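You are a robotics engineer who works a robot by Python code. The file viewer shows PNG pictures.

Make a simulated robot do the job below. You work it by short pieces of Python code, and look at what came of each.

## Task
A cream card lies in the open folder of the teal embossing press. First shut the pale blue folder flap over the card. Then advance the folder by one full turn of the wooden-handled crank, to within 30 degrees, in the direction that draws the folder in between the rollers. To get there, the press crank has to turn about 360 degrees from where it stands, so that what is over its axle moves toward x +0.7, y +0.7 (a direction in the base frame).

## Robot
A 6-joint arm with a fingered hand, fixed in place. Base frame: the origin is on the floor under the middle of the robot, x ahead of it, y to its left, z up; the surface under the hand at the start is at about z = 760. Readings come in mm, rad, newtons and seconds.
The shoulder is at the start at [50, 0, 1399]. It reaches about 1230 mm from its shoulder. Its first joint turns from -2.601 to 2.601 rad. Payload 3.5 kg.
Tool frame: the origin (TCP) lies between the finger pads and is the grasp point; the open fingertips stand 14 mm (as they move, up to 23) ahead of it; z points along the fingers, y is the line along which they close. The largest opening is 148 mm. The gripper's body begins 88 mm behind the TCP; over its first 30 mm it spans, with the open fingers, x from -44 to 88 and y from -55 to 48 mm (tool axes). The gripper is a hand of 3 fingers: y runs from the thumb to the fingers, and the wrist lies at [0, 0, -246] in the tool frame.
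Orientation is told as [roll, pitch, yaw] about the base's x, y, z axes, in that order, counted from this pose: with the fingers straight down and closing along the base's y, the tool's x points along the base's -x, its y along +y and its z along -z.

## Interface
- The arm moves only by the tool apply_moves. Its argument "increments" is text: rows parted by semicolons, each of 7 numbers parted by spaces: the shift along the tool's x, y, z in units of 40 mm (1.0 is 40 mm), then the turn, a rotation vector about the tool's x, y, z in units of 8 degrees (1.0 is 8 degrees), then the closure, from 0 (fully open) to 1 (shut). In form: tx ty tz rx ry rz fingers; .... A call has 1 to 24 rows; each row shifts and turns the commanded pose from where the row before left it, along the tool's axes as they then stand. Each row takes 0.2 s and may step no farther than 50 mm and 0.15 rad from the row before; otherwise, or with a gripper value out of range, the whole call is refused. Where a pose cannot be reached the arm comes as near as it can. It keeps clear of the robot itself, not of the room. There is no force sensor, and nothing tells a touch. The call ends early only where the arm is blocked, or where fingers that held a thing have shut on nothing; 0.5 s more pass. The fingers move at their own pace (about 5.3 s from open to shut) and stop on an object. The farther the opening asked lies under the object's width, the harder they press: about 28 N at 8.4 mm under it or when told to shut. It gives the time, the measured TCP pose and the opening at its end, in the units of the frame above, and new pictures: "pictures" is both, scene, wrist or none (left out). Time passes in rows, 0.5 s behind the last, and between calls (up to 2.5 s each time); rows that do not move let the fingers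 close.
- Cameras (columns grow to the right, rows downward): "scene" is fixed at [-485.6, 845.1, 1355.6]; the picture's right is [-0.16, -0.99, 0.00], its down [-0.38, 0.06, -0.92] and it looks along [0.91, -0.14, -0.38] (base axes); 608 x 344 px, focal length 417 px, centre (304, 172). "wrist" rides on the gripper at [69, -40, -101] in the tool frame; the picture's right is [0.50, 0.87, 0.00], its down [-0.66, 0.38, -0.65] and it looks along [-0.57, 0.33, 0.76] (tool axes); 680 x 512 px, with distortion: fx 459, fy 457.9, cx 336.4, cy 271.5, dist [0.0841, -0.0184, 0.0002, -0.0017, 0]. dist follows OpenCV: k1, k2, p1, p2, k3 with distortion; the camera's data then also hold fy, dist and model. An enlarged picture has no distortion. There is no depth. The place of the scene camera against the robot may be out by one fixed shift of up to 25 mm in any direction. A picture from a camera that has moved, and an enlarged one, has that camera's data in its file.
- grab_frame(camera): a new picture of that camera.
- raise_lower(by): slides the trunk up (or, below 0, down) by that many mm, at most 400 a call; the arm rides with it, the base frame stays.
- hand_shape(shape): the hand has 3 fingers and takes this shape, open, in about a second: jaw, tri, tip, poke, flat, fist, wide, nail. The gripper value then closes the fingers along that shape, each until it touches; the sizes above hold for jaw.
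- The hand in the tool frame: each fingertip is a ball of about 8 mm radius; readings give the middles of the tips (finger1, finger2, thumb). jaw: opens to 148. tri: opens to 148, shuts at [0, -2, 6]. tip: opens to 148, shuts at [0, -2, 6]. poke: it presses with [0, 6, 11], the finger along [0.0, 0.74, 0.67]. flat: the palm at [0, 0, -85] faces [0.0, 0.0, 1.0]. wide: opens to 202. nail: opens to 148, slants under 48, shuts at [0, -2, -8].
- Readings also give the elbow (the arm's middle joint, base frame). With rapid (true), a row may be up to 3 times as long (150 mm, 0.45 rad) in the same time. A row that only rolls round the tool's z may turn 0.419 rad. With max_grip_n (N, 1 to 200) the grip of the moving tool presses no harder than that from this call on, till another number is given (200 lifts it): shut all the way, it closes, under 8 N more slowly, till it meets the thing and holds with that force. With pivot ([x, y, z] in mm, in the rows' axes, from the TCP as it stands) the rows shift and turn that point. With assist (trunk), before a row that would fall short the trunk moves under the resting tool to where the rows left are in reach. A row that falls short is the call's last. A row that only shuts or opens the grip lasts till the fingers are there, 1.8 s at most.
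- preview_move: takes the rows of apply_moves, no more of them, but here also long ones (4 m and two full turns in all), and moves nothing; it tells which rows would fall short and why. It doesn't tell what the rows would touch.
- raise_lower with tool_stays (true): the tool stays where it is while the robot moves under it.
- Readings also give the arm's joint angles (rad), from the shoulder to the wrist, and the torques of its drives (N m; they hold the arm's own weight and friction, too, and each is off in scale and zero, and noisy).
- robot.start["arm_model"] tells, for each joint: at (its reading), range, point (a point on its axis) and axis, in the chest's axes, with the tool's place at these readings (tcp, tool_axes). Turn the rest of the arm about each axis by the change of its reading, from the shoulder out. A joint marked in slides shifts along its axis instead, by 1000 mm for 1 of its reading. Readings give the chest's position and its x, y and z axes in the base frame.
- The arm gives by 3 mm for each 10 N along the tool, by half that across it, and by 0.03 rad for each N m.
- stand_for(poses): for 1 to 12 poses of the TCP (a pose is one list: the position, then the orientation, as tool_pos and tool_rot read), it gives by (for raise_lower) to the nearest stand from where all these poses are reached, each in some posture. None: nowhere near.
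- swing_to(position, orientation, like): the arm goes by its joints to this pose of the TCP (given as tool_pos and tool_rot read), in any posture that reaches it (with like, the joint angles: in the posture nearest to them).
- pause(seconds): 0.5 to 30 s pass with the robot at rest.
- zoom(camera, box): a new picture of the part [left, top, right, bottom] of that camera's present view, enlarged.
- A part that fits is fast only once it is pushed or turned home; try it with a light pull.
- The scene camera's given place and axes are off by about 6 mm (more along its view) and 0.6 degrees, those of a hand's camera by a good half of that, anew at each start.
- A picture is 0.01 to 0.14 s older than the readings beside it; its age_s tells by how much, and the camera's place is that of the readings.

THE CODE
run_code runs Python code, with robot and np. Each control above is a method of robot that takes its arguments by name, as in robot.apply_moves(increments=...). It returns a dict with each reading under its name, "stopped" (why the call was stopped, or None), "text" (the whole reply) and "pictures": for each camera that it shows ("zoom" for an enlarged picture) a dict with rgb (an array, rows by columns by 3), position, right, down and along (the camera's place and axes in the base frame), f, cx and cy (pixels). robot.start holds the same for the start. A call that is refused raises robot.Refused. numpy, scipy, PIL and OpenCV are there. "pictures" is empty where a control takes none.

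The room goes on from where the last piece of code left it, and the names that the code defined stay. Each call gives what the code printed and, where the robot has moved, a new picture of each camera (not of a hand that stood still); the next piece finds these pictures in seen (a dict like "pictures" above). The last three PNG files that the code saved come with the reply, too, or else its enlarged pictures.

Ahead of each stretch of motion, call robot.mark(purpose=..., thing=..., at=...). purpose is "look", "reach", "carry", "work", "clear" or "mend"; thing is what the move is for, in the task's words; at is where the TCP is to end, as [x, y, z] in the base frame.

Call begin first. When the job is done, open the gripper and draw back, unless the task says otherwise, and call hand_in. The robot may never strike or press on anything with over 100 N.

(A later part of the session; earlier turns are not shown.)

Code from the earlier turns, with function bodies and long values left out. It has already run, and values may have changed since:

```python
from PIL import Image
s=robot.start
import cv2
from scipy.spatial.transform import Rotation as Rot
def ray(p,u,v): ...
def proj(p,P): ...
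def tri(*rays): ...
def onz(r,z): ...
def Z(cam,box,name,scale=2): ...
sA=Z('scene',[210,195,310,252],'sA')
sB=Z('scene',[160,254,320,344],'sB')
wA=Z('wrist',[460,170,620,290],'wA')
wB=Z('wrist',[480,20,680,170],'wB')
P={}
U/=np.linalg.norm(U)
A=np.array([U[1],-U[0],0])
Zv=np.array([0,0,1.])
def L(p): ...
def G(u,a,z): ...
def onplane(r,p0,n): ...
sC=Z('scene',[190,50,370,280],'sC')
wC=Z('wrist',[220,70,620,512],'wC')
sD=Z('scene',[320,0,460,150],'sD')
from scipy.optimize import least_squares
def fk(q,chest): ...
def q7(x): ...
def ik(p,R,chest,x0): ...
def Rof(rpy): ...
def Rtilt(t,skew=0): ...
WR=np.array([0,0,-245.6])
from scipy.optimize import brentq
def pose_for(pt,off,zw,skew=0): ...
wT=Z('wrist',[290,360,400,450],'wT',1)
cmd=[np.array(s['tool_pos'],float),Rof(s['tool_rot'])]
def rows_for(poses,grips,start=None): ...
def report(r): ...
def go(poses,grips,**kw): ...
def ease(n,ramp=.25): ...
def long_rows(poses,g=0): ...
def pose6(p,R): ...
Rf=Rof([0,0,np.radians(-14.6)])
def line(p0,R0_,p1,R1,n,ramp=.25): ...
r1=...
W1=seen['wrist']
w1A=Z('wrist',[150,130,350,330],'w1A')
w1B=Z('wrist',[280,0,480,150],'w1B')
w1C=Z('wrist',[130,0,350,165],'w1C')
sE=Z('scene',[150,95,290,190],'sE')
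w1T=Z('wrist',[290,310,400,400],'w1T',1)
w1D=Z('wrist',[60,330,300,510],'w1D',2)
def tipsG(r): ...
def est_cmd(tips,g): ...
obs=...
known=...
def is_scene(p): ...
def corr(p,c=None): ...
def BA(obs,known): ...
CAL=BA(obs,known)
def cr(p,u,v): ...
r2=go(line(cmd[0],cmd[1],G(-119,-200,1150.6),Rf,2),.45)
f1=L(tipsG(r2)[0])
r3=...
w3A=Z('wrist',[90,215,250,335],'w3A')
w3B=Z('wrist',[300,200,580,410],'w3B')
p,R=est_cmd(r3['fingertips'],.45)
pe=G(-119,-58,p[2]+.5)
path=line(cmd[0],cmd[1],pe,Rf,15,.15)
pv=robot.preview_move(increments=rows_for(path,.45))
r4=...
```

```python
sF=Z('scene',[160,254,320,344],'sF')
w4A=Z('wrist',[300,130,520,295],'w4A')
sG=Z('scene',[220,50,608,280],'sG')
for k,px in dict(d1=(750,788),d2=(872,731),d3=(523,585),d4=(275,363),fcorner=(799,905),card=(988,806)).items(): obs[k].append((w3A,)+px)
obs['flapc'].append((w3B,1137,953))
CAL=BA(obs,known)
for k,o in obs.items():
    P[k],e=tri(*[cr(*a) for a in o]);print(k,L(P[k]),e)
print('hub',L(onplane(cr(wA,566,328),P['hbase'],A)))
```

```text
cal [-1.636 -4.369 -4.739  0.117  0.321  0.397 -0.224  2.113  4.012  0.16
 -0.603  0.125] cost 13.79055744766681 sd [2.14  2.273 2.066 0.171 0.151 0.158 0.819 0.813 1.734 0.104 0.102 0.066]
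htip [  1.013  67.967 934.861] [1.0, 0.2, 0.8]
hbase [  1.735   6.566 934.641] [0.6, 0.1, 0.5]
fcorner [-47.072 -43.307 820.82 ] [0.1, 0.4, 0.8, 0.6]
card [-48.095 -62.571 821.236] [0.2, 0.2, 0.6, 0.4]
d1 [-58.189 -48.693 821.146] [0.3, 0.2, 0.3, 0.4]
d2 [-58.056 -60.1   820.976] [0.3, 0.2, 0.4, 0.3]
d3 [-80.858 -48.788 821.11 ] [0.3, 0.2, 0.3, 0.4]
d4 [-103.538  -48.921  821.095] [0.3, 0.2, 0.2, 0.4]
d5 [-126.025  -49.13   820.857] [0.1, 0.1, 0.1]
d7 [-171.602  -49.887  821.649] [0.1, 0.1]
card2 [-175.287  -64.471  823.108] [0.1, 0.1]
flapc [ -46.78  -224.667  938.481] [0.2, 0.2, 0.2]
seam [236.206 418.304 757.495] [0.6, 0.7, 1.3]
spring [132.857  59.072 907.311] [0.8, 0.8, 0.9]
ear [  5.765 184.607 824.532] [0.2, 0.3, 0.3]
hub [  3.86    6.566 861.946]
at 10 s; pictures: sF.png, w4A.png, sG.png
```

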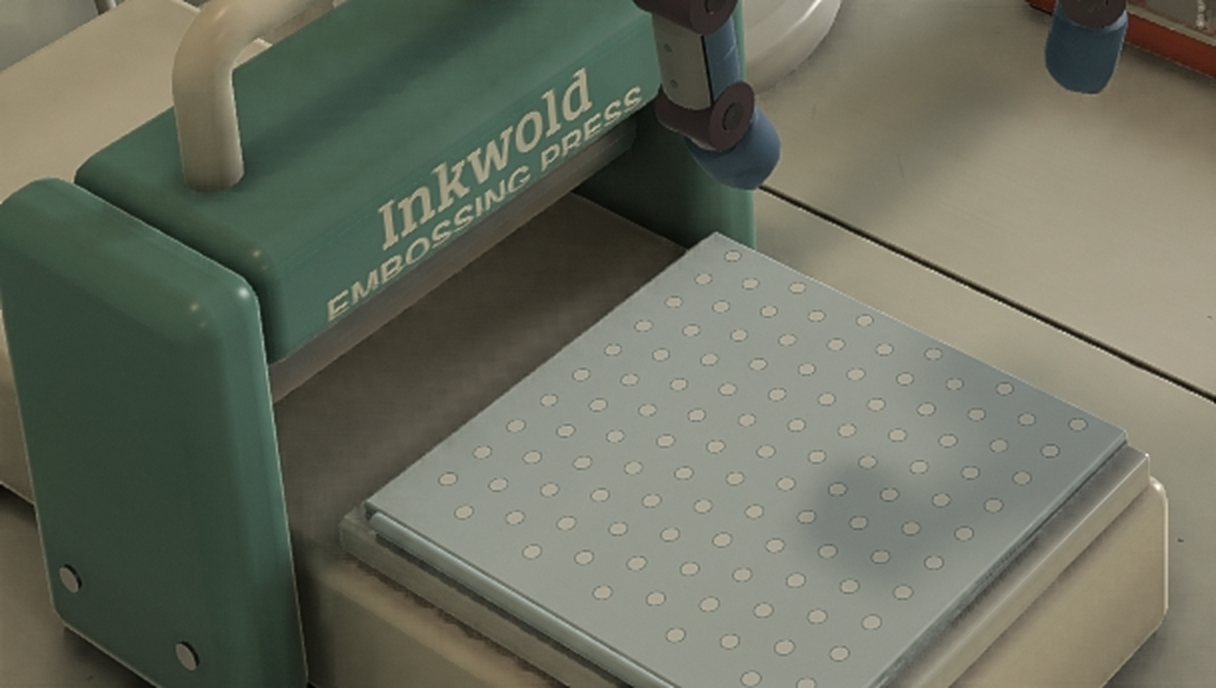

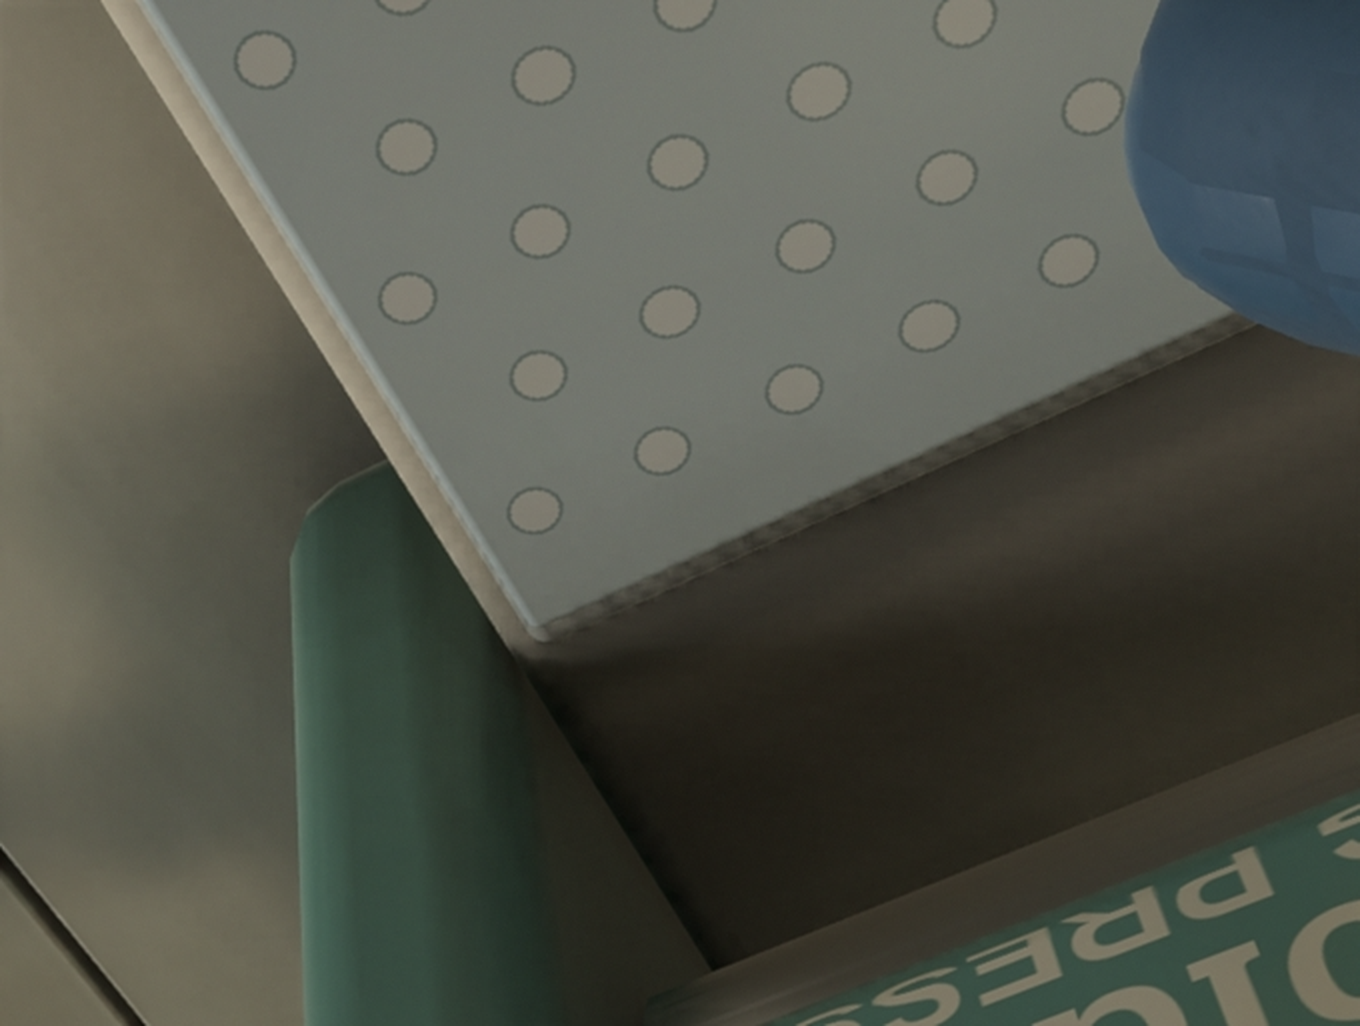

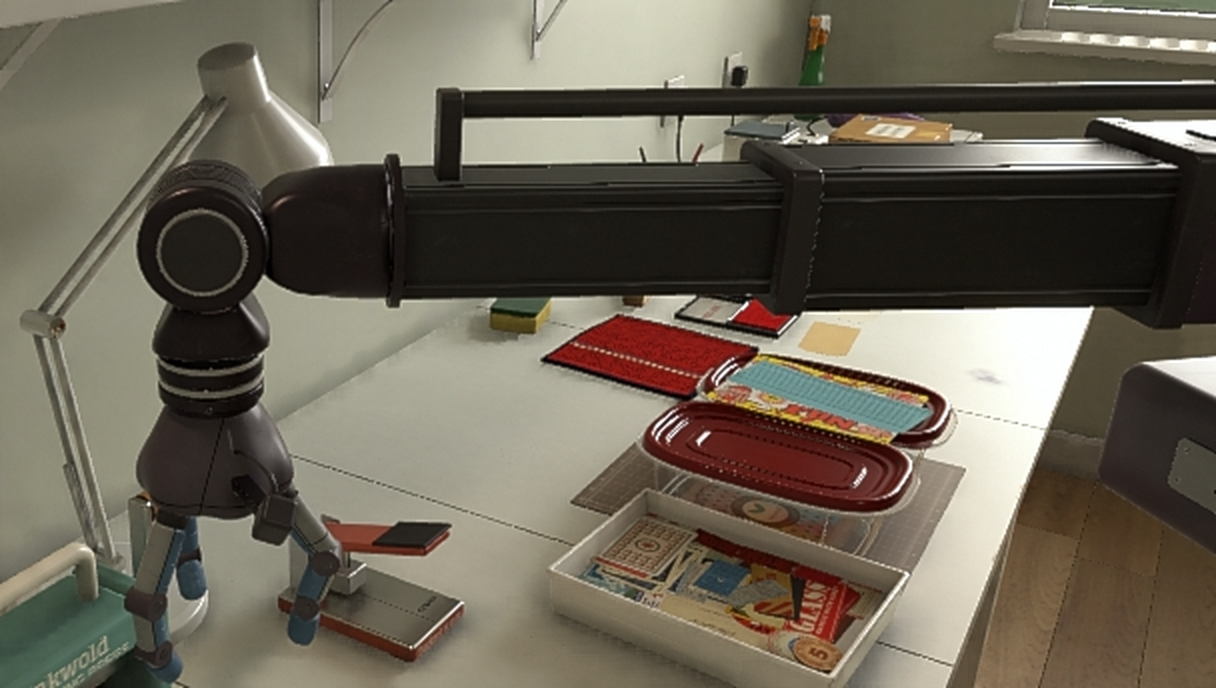

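```python
SK=np.radians(35)
def Rg(t):
    e=U*np.cos(t)-Zv*np.sin(t); up=U*np.sin(t)+Zv*np.cos(t)
    z=e*np.cos(SK)-A*np.sin(SK); return np.stack([np.cross(up,z),up,z],1)
GO=np.array([0,-4,5.])
def gpose(pt,zw,off=None):
    off=GO if off is None else off
    t=brentq(lambda t:(pt+Rg(t)@(WR-off))[2]-zw,-.5,1.45);R=Rg(t);return pt-R@off,R
zw=976
x=np.array([-1.2,.1,.9,-.3,-.5])
for th in range(0,361,30):
    p,R=gpose(G(2+70.5*np.sin(np.radians(th)),41.5,864.5+70.5*np.cos(np.radians(th))),zw);x,e=ik(p,R,[0,0,zw],x)
    print(th,x,round(e,2),'wrist',L(p+R@WR).round(),'cam',L(p+R@[69,-40,-101]).round())
p,R=est_cmd(r4['fingertips'],.45);print(p,cmd[0]);cmd[0],cmd[1]=p,R
def band(g):
    ok=[]
    for dz in np.arange(-5,5.1,.5):
        d=cmd[1].T@Zv*dz/40
        if 'every row' in robot.preview_move(increments="%f %f %f 0 0 0 %f"%(*d,g))['text']: ok.append(dz)
    print('band up',ok[0],ok[-1]);return (ok[0]+ok[-1])/2
b=band(.45)
zw_now=(p+R@WR)[2]+b
pg,Rgr=gpose(G(1.5,41.5,935),zw)
hd=Rgr[:,2].copy();hd[2]=0;hd/=np.linalg.norm(hd)
ppre=pg-52*hd
def flat(path,zw): return [(np.r_[p[:2],zw-(R@WR)[2]],R) for p,R in path]
path=flat(line(cmd[0],cmd[1],ppre,Rgr,16,.2),zw_now+.3)
x=np.array([-1.431,.182,0,-1.571,.115])
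for p,R in path:
    x,e=ik(p,R,[0,0,zw_now],x);print(x,[L(p+R@t).round().tolist() for t in np.array(r4['fingertips'])])
print(robot.preview_move(increments=rows_for(path,.5))['text'],zw_now)
```

```text
0 [-1.191  0.085  0.968 -0.264 -0.879] 0.06 wrist [-199.  185.  976.] cam [-129.   46.  922.]
30 [-1.168  0.102  0.911 -0.308 -0.802] 0.06 wrist [-162.  185.  976.] cam [-94.  46. 919.]
60 [-1.15   0.118  0.748 -0.406 -0.577] 0.06 wrist [-128.  185.  976.] cam [-68.  46. 911.]
90 [-1.136  0.131  0.615 -0.557 -0.352] 0.06 wrist [-100.  185.  976.] cam [-54.  46. 900.]
120 [-1.127  0.14   0.546 -0.737 -0.174] 0.07 wrist [-81. 185. 976.] cam [-52.  46. 892.]
150 [-1.124  0.143  0.524 -0.903 -0.045] 0.07 wrist [-74. 185. 976.] cam [-63.  46. 888.]
180 [-1.133  0.134  0.517 -0.974  0.018] 0.07 wrist [-93. 185. 976.] cam [-90.  46. 888.]
210 [-1.159  0.11   0.5   -0.886 -0.006] 0.07 wrist [-145.  185.  976.] cam [-134.   46.  888.]
240 [-1.193  0.083  0.481 -0.705 -0.087] 0.06 wrist [-203.  185.  976.] cam [-174.   46.  892.]
270 [-1.22   0.066  0.495 -0.513 -0.213] 0.06 wrist [-241.  185.  976.] cam [-195.   46.  900.]
300 [-1.226  0.062  0.6   -0.358 -0.417] 0.05 wrist [-250.  185.  976.] cam [-190.   46.  911.]
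330 [-1.213  0.069  0.814 -0.274 -0.7  ] 0.05 wrist [-232.  185.  976.] cam [-165.   46.  919.]
360 [-1.191  0.085  0.968 -0.264 -0.879] 0.06 wrist [-199.  185.  976.] cam [-129.   46.  922.]
[159.426 794.226 925.142] [159.253 793.824 925.642]
band up -3.0 2.5
[-1.432  0.179 -0.    -1.554  0.116] [[-117.0, -104.0, 920.0], [-75.0, -32.0, 920.0], [-160.0, -32.0, 918.0]]
[-1.425  0.172 -0.001 -1.501  0.109] [[-114.0, -99.0, 922.0], [-72.0, -28.0, 921.0], [-157.0, -27.0, 916.0]]
[-1.413  0.161  0.    -1.415  0.098] [[-109.0, -91.0, 926.0], [-67.0, -20.0, 926.0], [-151.0, -20.0, 914.0]]
[-1.397  0.147  0.005 -1.304  0.082] [[-103.0, -81.0, 935.0], [-61.0, -9.0, 934.0], [-144.0, -10.0, 915.0]]
[-1.38   0.133  0.014 -1.193  0.063] [[-98.0, -70.0, 947.0], [-56.0, 1.0, 945.0], [-136.0, -1.0, 919.0]]
[-1.361  0.121  0.028 -1.082  0.041] [[-93.0, -59.0, 962.0], [-50.0, 12.0, 958.0], [-128.0, 7.0, 925.0]]
[-1.341  0.109  0.049 -0.972  0.014] [[-87.0, -49.0, 979.0], [-45.0, 22.0, 975.0], [-120.0, 16.0, 935.0]]
[-1.32   0.098  0.08  -0.863 -0.021] [[-83.0, -37.0, 998.0], [-40.0, 33.0, 994.0], [-111.0, 24.0, 948.0]]
[-1.298  0.088  0.123 -0.755 -0.065] [[-78.0, -26.0, 1020.0], [-35.0, 44.0, 1015.0], [-102.0, 32.0, 964.0]]
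[-1.275  0.079  0.183 -0.65  -0.125] [[-74.0, -15.0, 1044.0], [-30.0, 55.0, 1037.0], [-92.0, 39.0, 982.0]]
[-1.252  0.072  0.268 -0.548 -0.209] [[-70.0, -3.0, 1069.0], [-26.0, 67.0, 1062.0], [-82.0, 47.0, 1002.0]]
[-1.228  0.067  0.393 -0.452 -0.329] [[-66.0, 9.0, 1095.0], [-21.0, 78.0, 1088.0], [-72.0, 54.0, 1024.0]]
[-1.204  0.062  0.58  -0.366 -0.508] [[-63.0, 21.0, 1122.0], [-17.0, 90.0, 1115.0], [-62.0, 61.0, 1049.0]]
[-1.185  0.06   0.791 -0.312 -0.711] [[-60.0, 30.0, 1144.0], [-14.0, 99.0, 1136.0], [-54.0, 67.0, 1069.0]]
[-1.175  0.059  0.95  -0.287 -0.865] [[-58.0, 36.0, 1157.0], [-12.0, 104.0, 1149.0], [-49.0, 70.0, 1081.0]]
[-1.171  0.059  1.009 -0.281 -0.922] [[-58.0, 38.0, 1162.0], [-11.0, 106.0, 1154.0], [-48.0, 71.0, 1085.0]]
every row is in reach
fingertips at the last pose, as now bent (base frame): [[270.0, 770.0, 1161.0], [352.0, 756.0, 1153.0], [302.0, 754.0, 1085.0]] 1170.4916283609
at 10 s; pictures: scene, wrist
```

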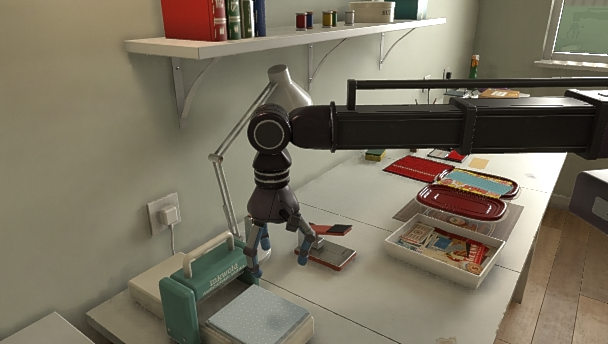

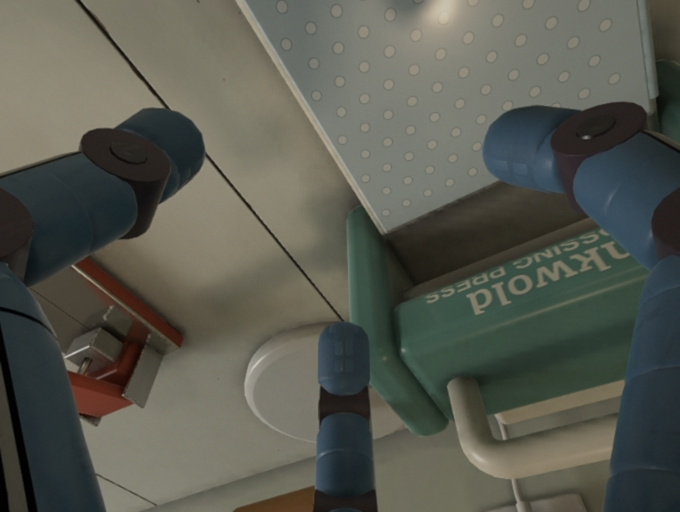

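```python
robot.mark(purpose='reach',thing='wooden-handled crank',at=[float(v) for v in pg])
r5=go(path,.5)
if 'out of reach' not in r5['text'] and r5['stopped'] is None:
    r6=robot.raise_lower(by=-194.5);cmd[0][2]-=194.5;report(r6)
```

```text
time_s: 13.8
tool_pos: [307.0, 753.2, 1134.5]
tool_rot: [1.419, 0.107, -0.179]
finger_gap: 73.1
shape: jaw
fingertips: [[39.1, 21.9, 6.6], [-38.7, 21.5, 5.9], [0.0, -45.5, 6.0]]
joint angles: [-1.169, 0.0, 0.059, 0.059, 1.0, -0.283, -0.909]
joint torques: [-0.37, -0.01, 0.06, -0.01, 0.26, 0.57, 0.04]
elbow: [227.6, 420.2, 1170.6]
joints allow a turn about the tool's z of: [3.84, -2.094]
trunk travel left (down, up): [-686.0, 284.0]
chest position: [-0.0, 0.9, 1171.3]
chest axes: [[1.0, 0.0, 0.0], [0.0, 1.0, -0.0001], [0.0, 0.0001, 1.0]]
stopped None | L [ -44.09    75.671 1134.5  ] | err [ 0.87  -0.75   0.035] [ 0.127 -0.14   0.209]
tips L [[-56.7, 39.9, 1159.2], [-13.6, 104.1, 1150.6], [-47.6, 72.2, 1088.9]]
time_s: 16.4
tool_pos: [308.2, 753.3, 940.1]
tool_rot: [1.42, 0.107, -0.177]
finger_gap: 73.1
shape: jaw
fingertips: [[39.1, 21.9, 6.6], [-38.7, 21.5, 5.9], [0.0, -45.5, 6.0]]
joint angles: [-1.169, 0.0, 0.059, 0.059, 1.009, -0.281, -0.918]
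joint torques: [-0.33, 0.0, 0.1, 0.06, 0.3, 0.52, 0.04]
elbow: [231.1, 419.7, 976.4]
trunk travel left (down, up): [-491.0, 479.0]
chest position: [-0.4, 0.3, 975.8]
chest axes: [[1.0, 0.0, 0.0001], [0.0, 1.0, -0.0002], [-0.0001, 0.0002, 1.0]]
stopped None | L [-43.176  76.455 940.1  ] | err [ 2.07  -0.65   0.135] [ 0.082 -0.027  0.192]
tips L [[-55.9, 40.7, 964.8], [-12.7, 104.8, 956.2], [-46.7, 72.9, 894.5]]
at 16 s; pictures: scene, wrist
```

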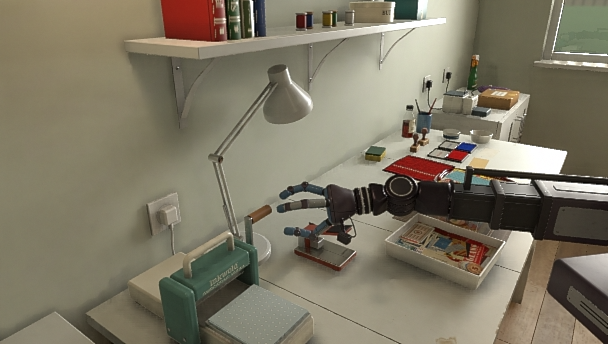

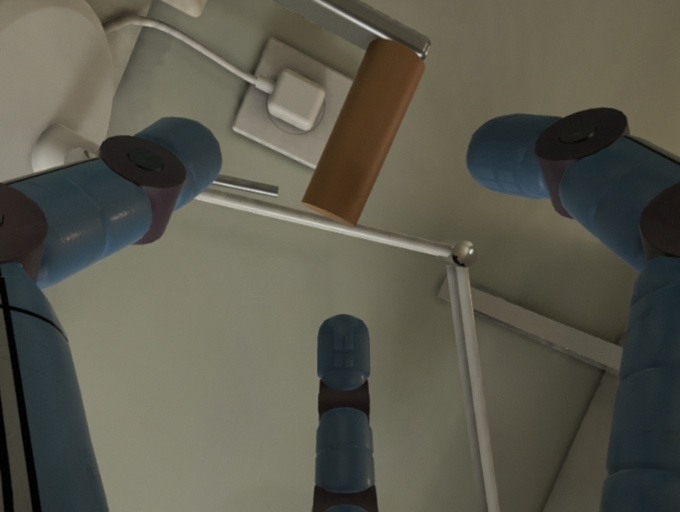

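```python
W6=seen['wrist']
w6A=Z('wrist',[190,0,510,240],'w6A')
sH=Z('scene',[225,175,345,243],'sH')
print(proj(corr(w6A),[P['hbase'],P['htip'],P['spring']]));print(proj(corr(sH),tipsG(r6)))
im=Image.fromarray(wA['rgb']).crop((480,150,830,480)).resize((1050,990),Image.LANCZOS);im.save('hubcrop.png')
```

```text
[[864.84  244.929]
 [571.273 916.996]
 [348.118 811.056]]
[[568.855 335.669]
 [595.021 208.534]
 [635.619 557.081]]
at 16 s; pictures: w6A.png, sH.png, hubcrop.png
```

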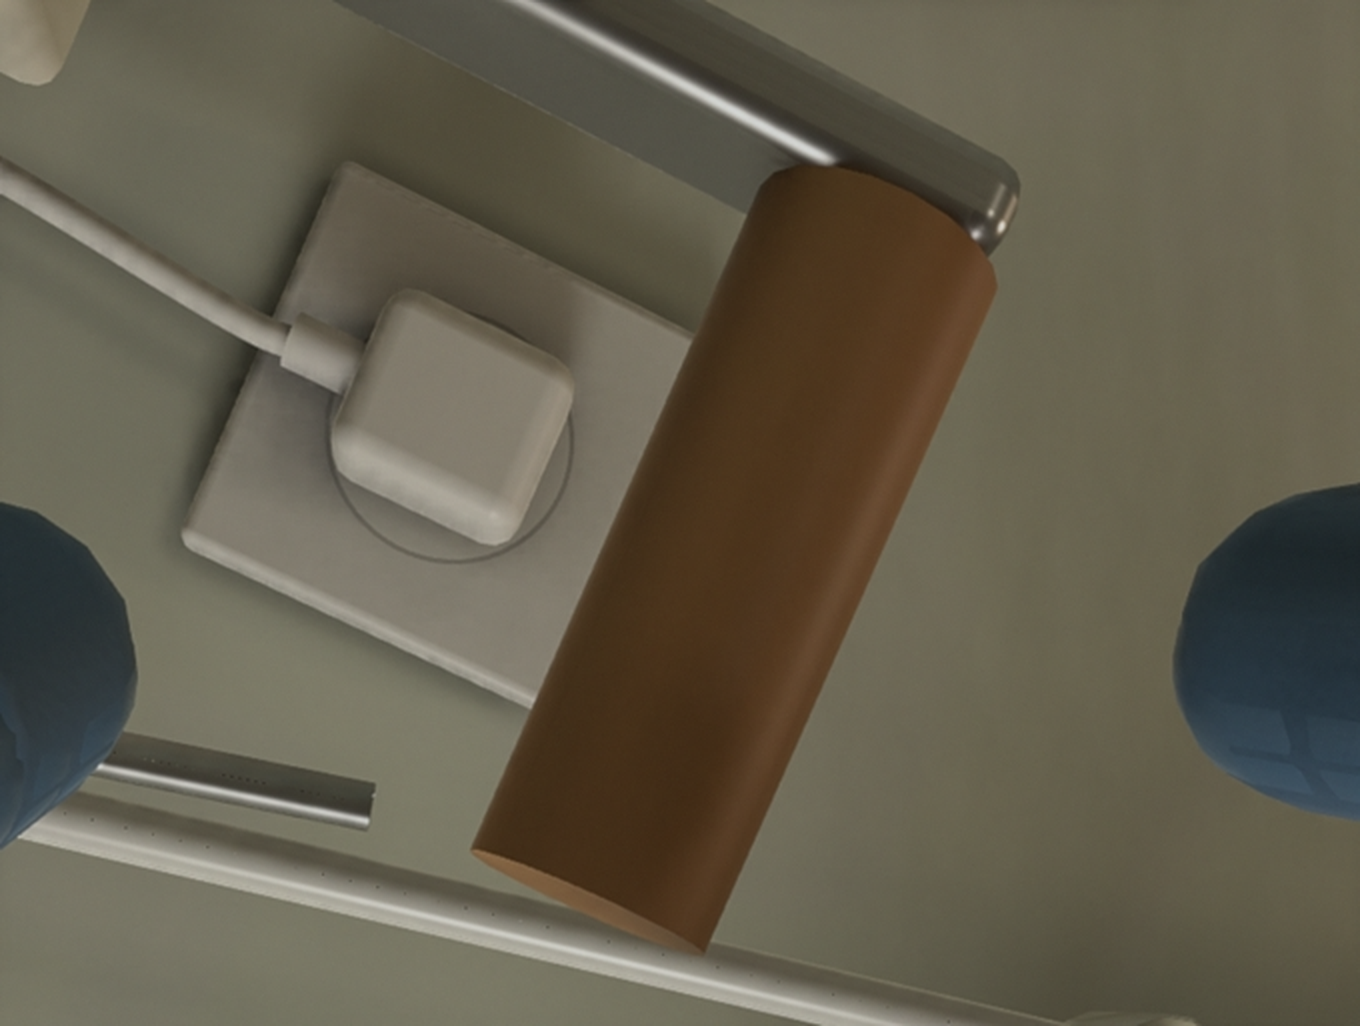

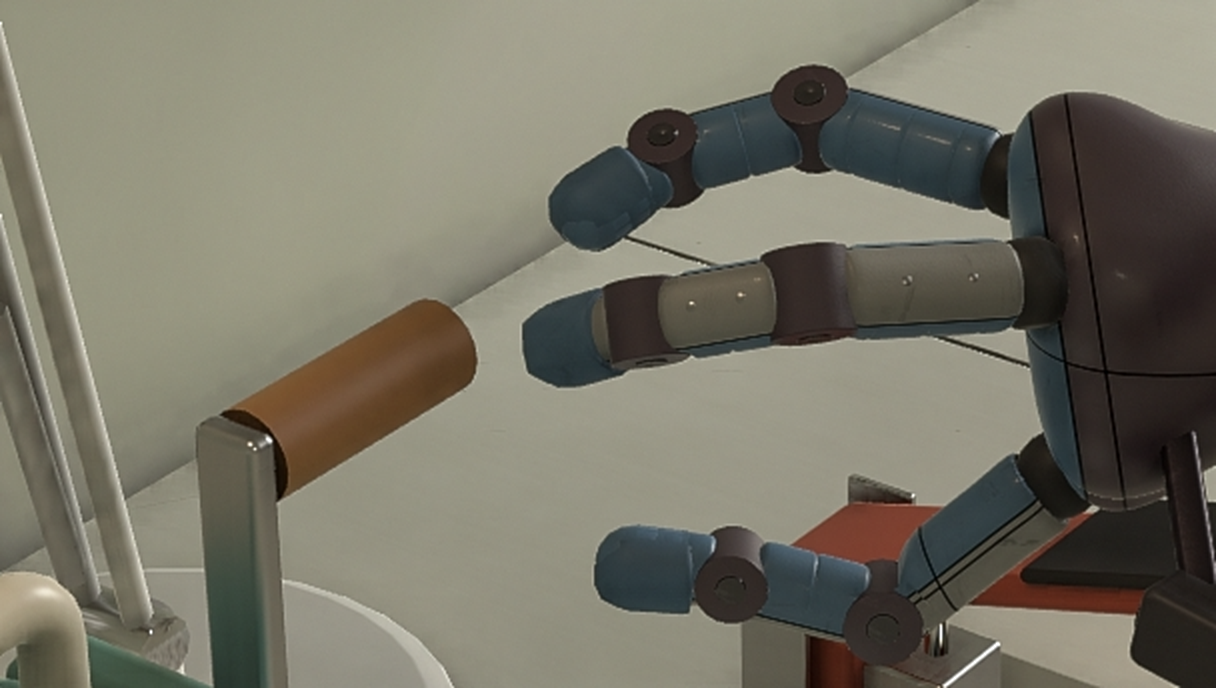

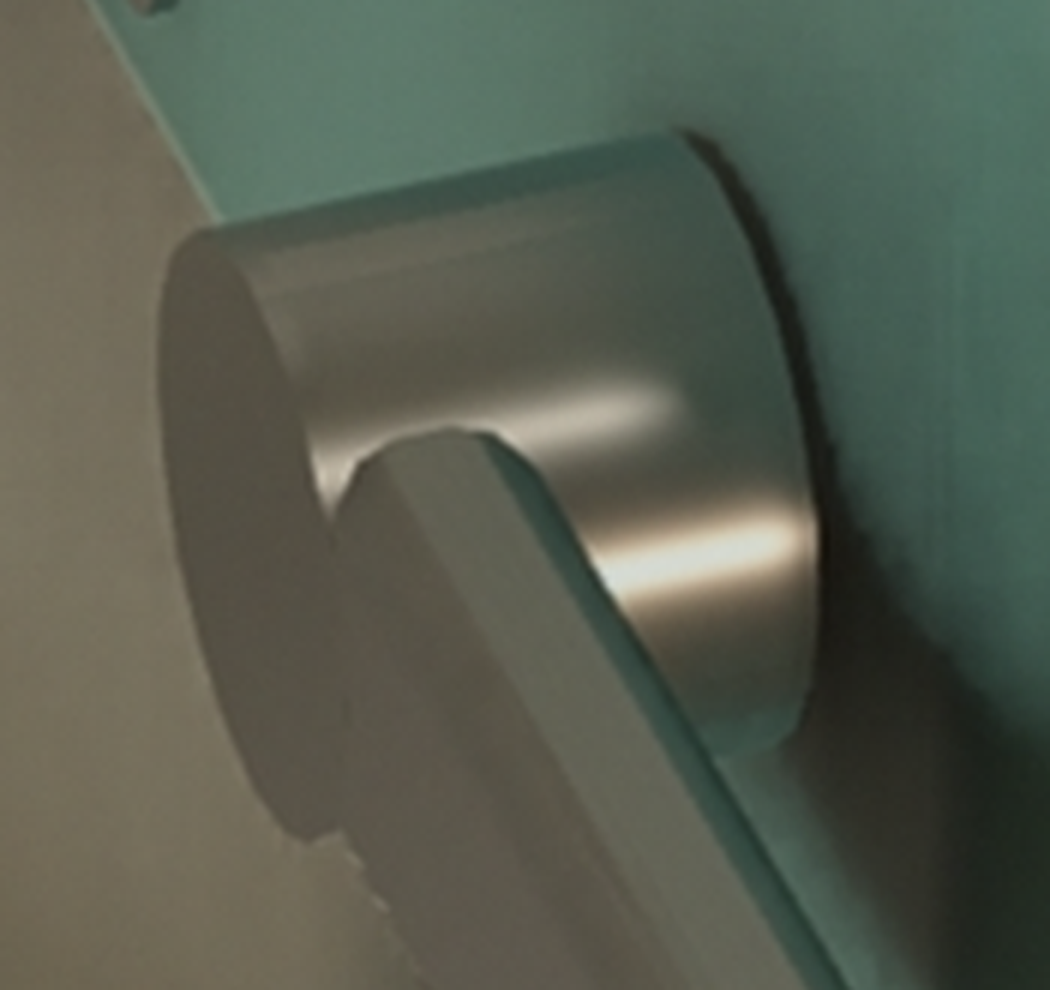

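```python
obs['hbase'].append((w6A,878,238));obs['htip'].append((w6A,589,902));obs['spring'].append((w6A,372,806))
obs['sock1']=[(wC,946,660),(w6A,184,541),(sC,311,513)]
obs['e1']=[(sF,733,256),(w4A,535,510)];obs['e3']=[(sF,797,288),(w4A,407,298)];obs['e4']=[(sF,864,321),(w4A,265,60)];obs['e5']=[(sF,612,350),(w4A,1068,261)]
known+=[(sH,568,338,tipsG(r6)[0]),(sH,594,205,tipsG(r6)[1]),(sH,638,568,tipsG(r6)[2])]
views=[]
for o in obs.values():
    for p_,u,v in o:
        k=tuple(np.round(p_['position']))
        if not is_scene(p_) and k not in views: views.append(k)
print(views)
def corr(p,c=None,pv=True):
    c=CAL if c is None else c
    e=c[:6] if is_scene(p) else c[6:12]
    k=tuple(np.round(p['position']))
    if pv and k in views and len(c)>12: i=views.index(k);e=e+c[12+6*i:18+6*i]
    R=np.stack([p['right'],p['down'],p['along']],1);q=dict(p)
    q['position']=np.array(p['position'])+R@e[:3];R2=R@Rot.from_rotvec(np.radians(e[3:])).as_matrix()
    q['right'],q['down'],q['along']=R2.T;return q
def BA(obs,known):
    def f(c):
        r=[c[:3]/12,c[3:6]/.5,c[6:9]/3,c[9:12]/.3,(c[12:].reshape(-1,6)/[.7,.7,.7,.1,.1,.1]).ravel()];XX={}
        for k,o in obs.items():
            rs=[ray(corr(p,c),u,v) for p,u,v in o];X,_=tri(*rs);XX[k]=X
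            for oo,d in rs: r.append(np.cross(X-oo,d)/(.15+.0007*np.linalg.norm(X-oo)))
        for p,u,v,X in known:
            oo,d=ray(corr(p,c,False),u,v);r.append(np.cross(X-oo,d)/1.5)
        return np.concatenate(r)
    r=least_squares(f,np.zeros(12+6*len(views))+.01,loss='soft_l1',max_nfev=25)
    print('cal',r.x.reshape(-1,6),'cost',r.cost);return r.x
CAL=BA(obs,known)
for k,o in obs.items():
    P[k],e=tri(*[cr(*a) for a in o]);print(k,L(P[k]),e)
print('hub by a-plane',L(onplane(cr(wA,565,328.3),P['hbase'],A)))
print('hub by u-plane',L(onplane(cr(wA,565,328.3),P['hbase'],U)),L(onplane(cr(wA,723.3,295.5),P['hbase'],U)))
print('hbase by u-plane',L(onplane(cr(wA,782,703),P['hbase'],U)))
mid=P['hbase']-4.5*A
for nm,p_,pts in [('scene L',sA,[(420,290),(440,575)]),('scene R',sA,[(513,290),(531,612)]),('w1 R',w1A,[(607,785),(661,565)]),('w1 L',w1A,[(527,735),(590,520)]),('w0 L',wA,[(693,608),(600,440)]),('w0 R',wA,[(870,660),(660,308)])]:
    a_,b_=[L(onplane(cr(p_,*q),mid,A)) for q in pts];print(nm,a_,b_,np.degrees(np.arctan2(a_[0]-b_[0],a_[2]-b_[2])))
print('post',L(tri(cr(sA,257,655),cr(wA,1215,355),cr(w1A,851,492))[0]))
```

```text
[(np.float64(160.0), np.float64(551.0), np.float64(1253.0)), (np.float64(-9.0), np.float64(856.0), np.float64(1252.0)), (np.float64(219.0), np.float64(663.0), np.float64(922.0)), (np.float64(-16.0), np.float64(871.0), np.float64(1025.0)), (np.float64(84.0), np.float64(774.0), np.float64(1026.0))]
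cal [[-2.147 -3.793 -5.629  0.159  0.343  0.618]
 [-0.668  2.308  2.656  0.15  -0.38   0.345]
 [ 0.023 -0.452 -0.148 -0.01   0.038 -0.056]
 [-0.259  0.142  0.059 -0.003 -0.079  0.126]
 [ 0.221  0.205 -0.282  0.041 -0.037  0.019]
 [ 0.443  0.063  0.583 -0.013  0.072 -0.022]
 [-0.078 -0.106  0.003  0.009 -0.007 -0.   ]] cost 16.582122879113854
htip [  0.078  66.249 936.229] [0.9, 0.5, 0.4, 0.2]
hbase [  0.958   5.003 936.172] [0.5, 0.6, 0.1, 0.2]
fcorner [-47.503 -45.549 822.643] [0.2, 0.2, 0.4, 0.2]
card [-48.551 -64.794 823.201] [0.1, 0.1, 0.2, 0.2]
d1 [-58.591 -50.941 822.965] [0.2, 0.0, 0.1, 0.1]
d2 [-58.473 -62.338 822.884] [0.2, 0.0, 0.2, 0.0]
d3 [-81.182 -51.057 822.832] [0.2, 0.0, 0.1, 0.1]
d4 [-103.784  -51.208  822.716] [0.2, 0.0, 0.2, 0.0]
d5 [-126.383  -51.399  822.606] [0.1, 0.1, 0.1]
d7 [-171.67   -52.004  822.911] [0.1, 0.1]
card2 [-175.305  -66.534  824.343] [0.0, 0.0]
flapc [ -46.257 -225.432  939.364] [0.1, 0.1, 0.1]
seam [232.466 413.317 760.808] [0.2, 0.3, 0.5]
spring [130.492  56.779 910.436] [0.1, 0.8, 0.6, 0.5]
ear [  4.644 182.07  826.138] [0.3, 0.1, 0.3]
sock1 [247.477  14.517 850.794] [0.2, 0.3, 0.1]
e1 [-58.235 -50.704 826.029] [0.1, 0.1]
e3 [-80.521 -50.755 825.563] [0.0, 0.0]
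e4 [-103.17   -50.956  825.428] [0.0, 0.0]
e5 [-57.559 -96.461 825.731] [0.0, 0.0]
hub by a-plane [  2.094   5.003 865.493]
hub by u-plane [  0.958   5.432 867.007] [  0.958 -11.921 867.459]
hbase by u-plane [  0.958   4.847 936.897]
scene L [ 11.996   0.503 936.826] [ 12.032   0.503 879.137] -0.03651131057267473
scene R [-10.011   0.503 943.66 ] [ -9.487   0.503 879.165] -0.4650756217286964
w1 R [ 11.492   0.503 937.358] [ 11.388   0.503 871.679] 0.09109633652909926
w1 L [ -9.047   0.503 944.416] [ -9.033   0.503 881.146] -0.01295872476929797
w0 L [ 21.403   0.503 896.124] [ 21.478   0.503 862.757] -0.12733932882365348
w0 R [-12.271   0.503 947.813] [-12.436   0.503 885.015] 0.1505159762696017
post [  2.477 -53.592 895.011]
at 16 s; pictures: none, as the robot has not moved
```

```python
HC=P['hbase']+(P['htip']-P['hbase'])*36/61.3
U=np.array([1,1,0])/np.sqrt(2);A=np.array([1,-1,0])/np.sqrt(2)
O=HC-36*A;O[2]=0
RC=70.1;ZH=936.3-RC
p,R=est_cmd(r6['fingertips'],.5);print(p,cmd[0],r6['tool_pos']);cmd[0],cmd[1]=p,R
b=band(.5);zw=(p+R@WR)[2]+b;print(zw,b)
def hp(th): return G(RC*np.sin(np.radians(th)),36,ZH+RC*np.cos(np.radians(th)))
pg,Rgr=gpose(hp(0),zw)
path=flat(line(cmd[0],cmd[1],pg,Rgr,6,.3),zw)
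gr=[.5,.5,.5,.52,.55,.58]
pv=robot.preview_move(increments=rows_for(path,gr));print(pv['text'])
if 'every row' in pv['text']:
    robot.mark(purpose='reach',thing='wooden-handled crank',at=[float(v) for v in pg])
    r7=go(path+[path[-1]],gr+[1.0])
    sI=Z('scene',[215,175,335,243],'sI')
```

```text
[307.658 753.229 940.128] [306.13  753.95  939.965] [308.2, 753.3, 940.1]
band up -4.0 3.5
976.4307611631283 -0.25
every row is in reach
fingertips at the last pose, as now bent (base frame): [[279.0, 821.0, 965.0], [355.0, 807.0, 957.0], [309.0, 805.0, 895.0]]
time_s: 20.0
tool_pos: [313.1, 807.8, 940.9]
tool_rot: [1.423, 0.099, -0.179]
finger_gap: 22.9
shape: jaw
fingertips: [[4.0, 11.4, 1.0], [-8.9, 9.3, 4.9], [-0.3, -20.4, 4.8]]
joint angles: [-1.194, 0.0, 0.086, 0.086, 0.963, -0.258, -0.88]
joint torques: [0.27, 0.02, -3.58, -3.79, -0.03, -0.13, 0.06]
elbow: [238.3, 474.3, 977.2]
joints allow a turn about the tool's z of: [3.84, -2.094]
trunk travel left (down, up): [-491.0, 479.0]
chest position: [0.2, 0.1, 975.8]
chest axes: [[1.0, 0.0001, 0.0001], [-0.0001, 1.0, -0.0001], [-0.0001, 0.0001, 1.0]]
stopped None | L [ -1.391  36.684 940.9  ] | err [-0.176  2.913 -0.059] [ 0.138  0.146 -0.155]
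tips L [[-0.8, 32.8, 952.4], [9.2, 41.1, 948.5], [-1.0, 34.2, 920.1]]
at 20 s; pictures: scene, wrist, sI.png
```

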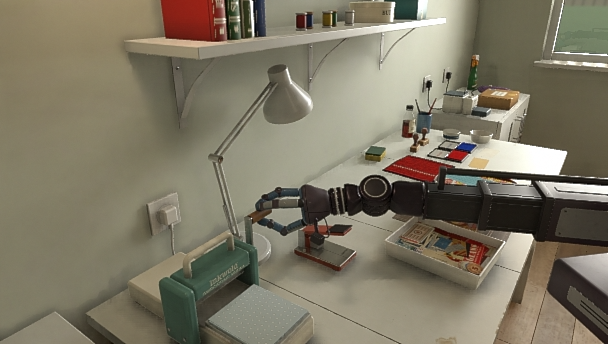

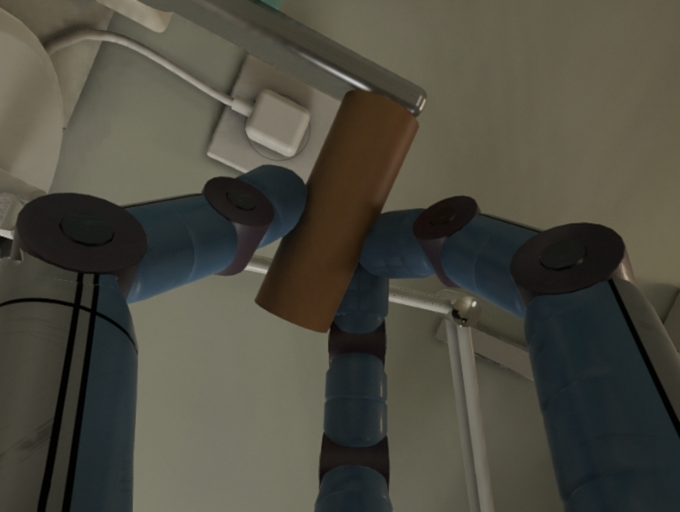

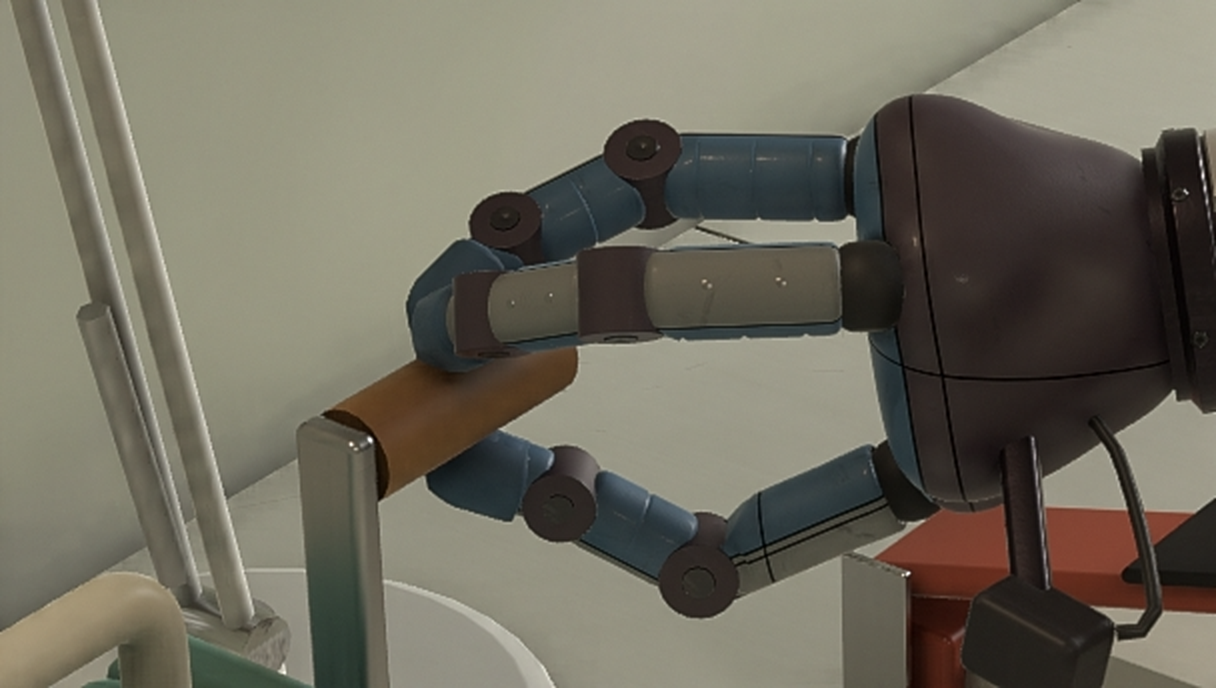

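```python
W7=seen['wrist']
w7A=Z('wrist',[160,40,560,340],'w7A',1)
p,R=est_cmd(r7['fingertips'],1);print(p,cmd[0],r7['tool_pos'],np.degrees(Rot.from_matrix(cmd[1].T@R).as_rotvec()))
cmd[0],cmd[1]=p,R
b=band(1);print((p+R@WR)[2]+b,zw)
def arc(t0,t1,n,ramp=.12): return [gpose(hp(t0+(t1-t0)*k),zw) for k in ease(n,ramp)]
path=arc(0,60,11,.2)
pv=robot.preview_move(increments=rows_for(path,1));print(pv['text'])
if 'every row' in pv['text']:
    robot.mark(purpose='work',thing='wooden-handled crank',at=[float(v) for v in pg])
    r8=go(path,1)
    w8A=Z('wrist',[160,40,560,340],'w8A',1)
    sJ=Z('scene',[150,180,400,344],'sJ')
```

```text
[313.123 804.833 940.793] [313.276 804.887 940.959] [313.1, 807.8, 940.9] [-0.017 -0.01  -0.016]
band up -4.0 3.5
975.9460645008342 976.4307611631283
every row is in reach
fingertips at the last pose, as now bent (base frame): [[356.0, 853.0, 917.0], [368.0, 853.0, 912.0], [353.0, 848.0, 886.0]]
time_s: 22.8
tool_pos: [358.0, 853.1, 906.4]
tool_rot: [1.278, 0.201, -0.209]
finger_gap: 15.7
shape: jaw
fingertips: [[-1.5, 13.8, 0.2], [-4.4, 2.5, 0.9], [0.1, -5.3, -0.8]]
joint angles: [-1.155, 0.0, 0.119, 0.119, 0.728, -0.387, -0.557]
joint torques: [-1.35, 0.01, -11.17, -11.81, -0.53, -2.48, 0.0]
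elbow: [282.1, 527.4, 974.6]
joints allow a turn about the tool's z of: [3.491, -2.443]
trunk travel left (down, up): [-491.0, 479.0]
chest position: [0.2, -0.0, 975.8]
chest axes: [[1.0, 0.0001, 0.0001], [-0.0001, 1.0, 0.0001], [-0.0001, -0.0001, 1.0]]
stopped None | L [ 62.39   36.401 906.4  ] | err [ 1.175  4.664 -0.025] [-0.187 -0.241  0.077]
tips L [[68.1, 37.6, 919.0], [66.3, 39.5, 907.6], [59.9, 36.8, 901.7]]
at 23 s; pictures: scene, wrist, w7A.png, w8A.png, sJ.png
```

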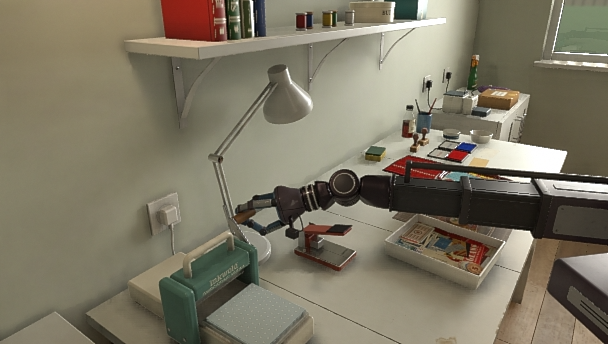

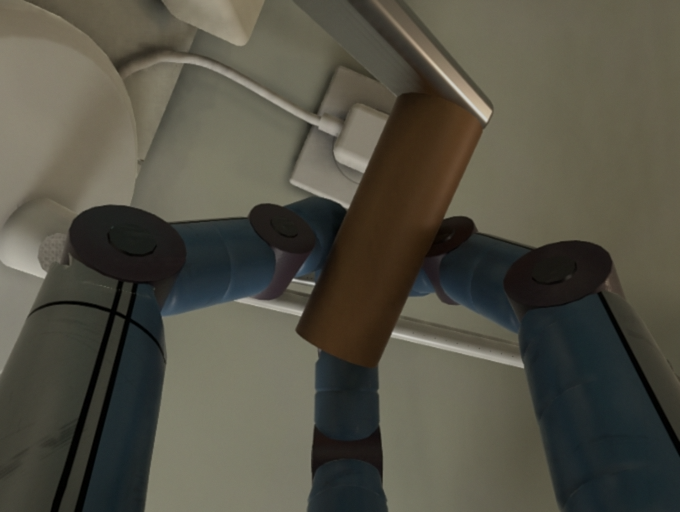

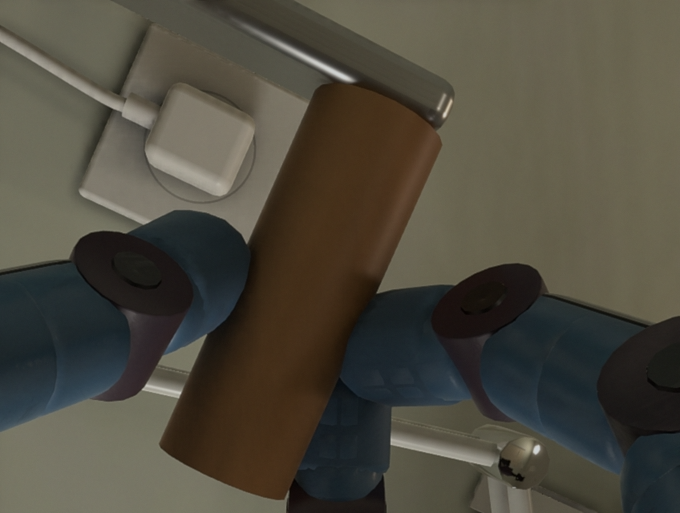

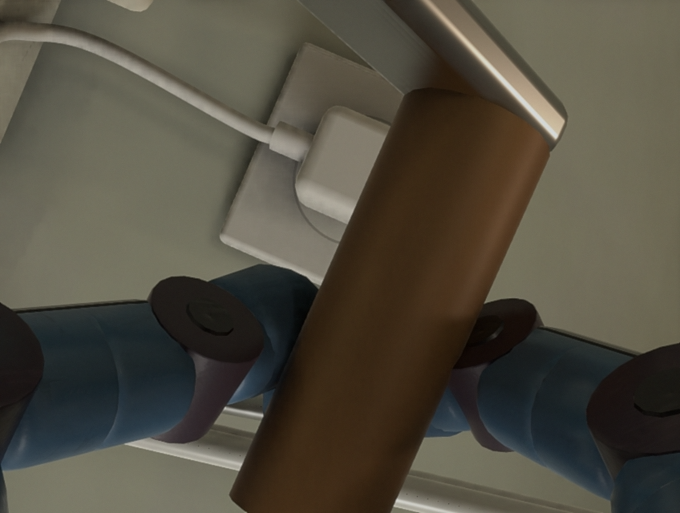

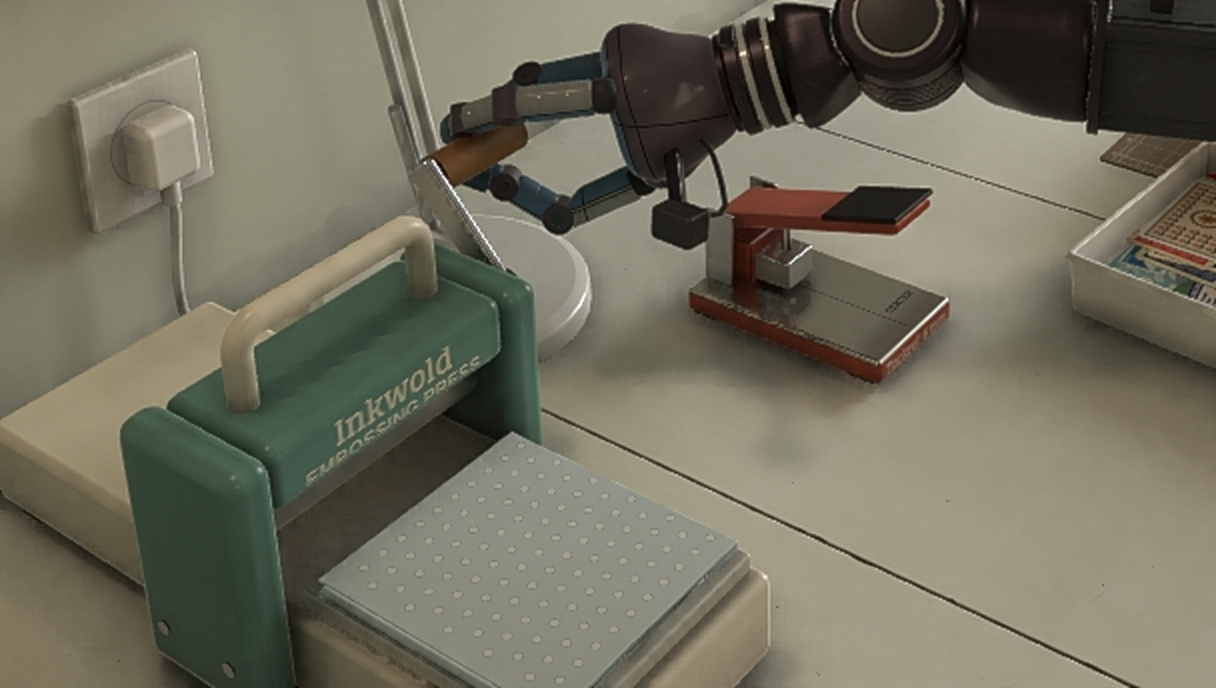

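```python
W8=seen['wrist']
w8B=Z('wrist',[200,70,600,380],'w8B',2)
sK=Z('scene',[210,195,310,252],'sK')
def force(r):
    q=r['joint angles'];x=np.array([q[0],q[2],q[4],q[5],q[6]]);t=r['joint torques']
    def pt(x,off): p,R=fk(q7(x),[0,0,0]);return (p+R@off)/1000
    def J(off): return np.array([(pt(x+1e-4*e,off)-pt(x,off))/1e-4 for e in np.eye(5)])
    tau=np.array([t[0],t[2]+t[3],t[4],t[5],t[6]])
    g=J(np.array([0,0,-145.6]))@np.array([0,0,10.5])
    w=np.array([1/.3,1/1.,1/.1,1/.1,1/.1])
    F=np.linalg.lstsq(J(np.array([0,-4,0.]))*w[:,None],(tau-g)*w,rcond=None)[0]
    return np.array([F@U,F@A,F[2]])
for r in (r5,r6,r7,r8): print('force by hand (u,a,z)',force(r))
def enh(p,box):
    a=p['rgb'][box[1]:box[3],box[0]:box[2]].astype(np.float32)[...,0]
    d=cv2.GaussianBlur(a,(0,0),2.5)-cv2.GaussianBlur(a,(0,0),14)
    return np.clip(128+d*35,0,255).astype(np.uint8)
Image.fromarray(np.hstack([enh(w6A,(420,20,1060,1020)),enh(w8B,(300,20,1020,1020))])).save('enh.png')
```

```text
force by hand (u,a,z) [-0.105 -0.384  0.645]
force by hand (u,a,z) [-0.092 -0.43   0.528]
force by hand (u,a,z) [-3.162  1.967 -4.282]
force by hand (u,a,z) [-10.877   3.579 -12.148]
at 23 s; pictures: w8B.png, sK.png, enh.png
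```

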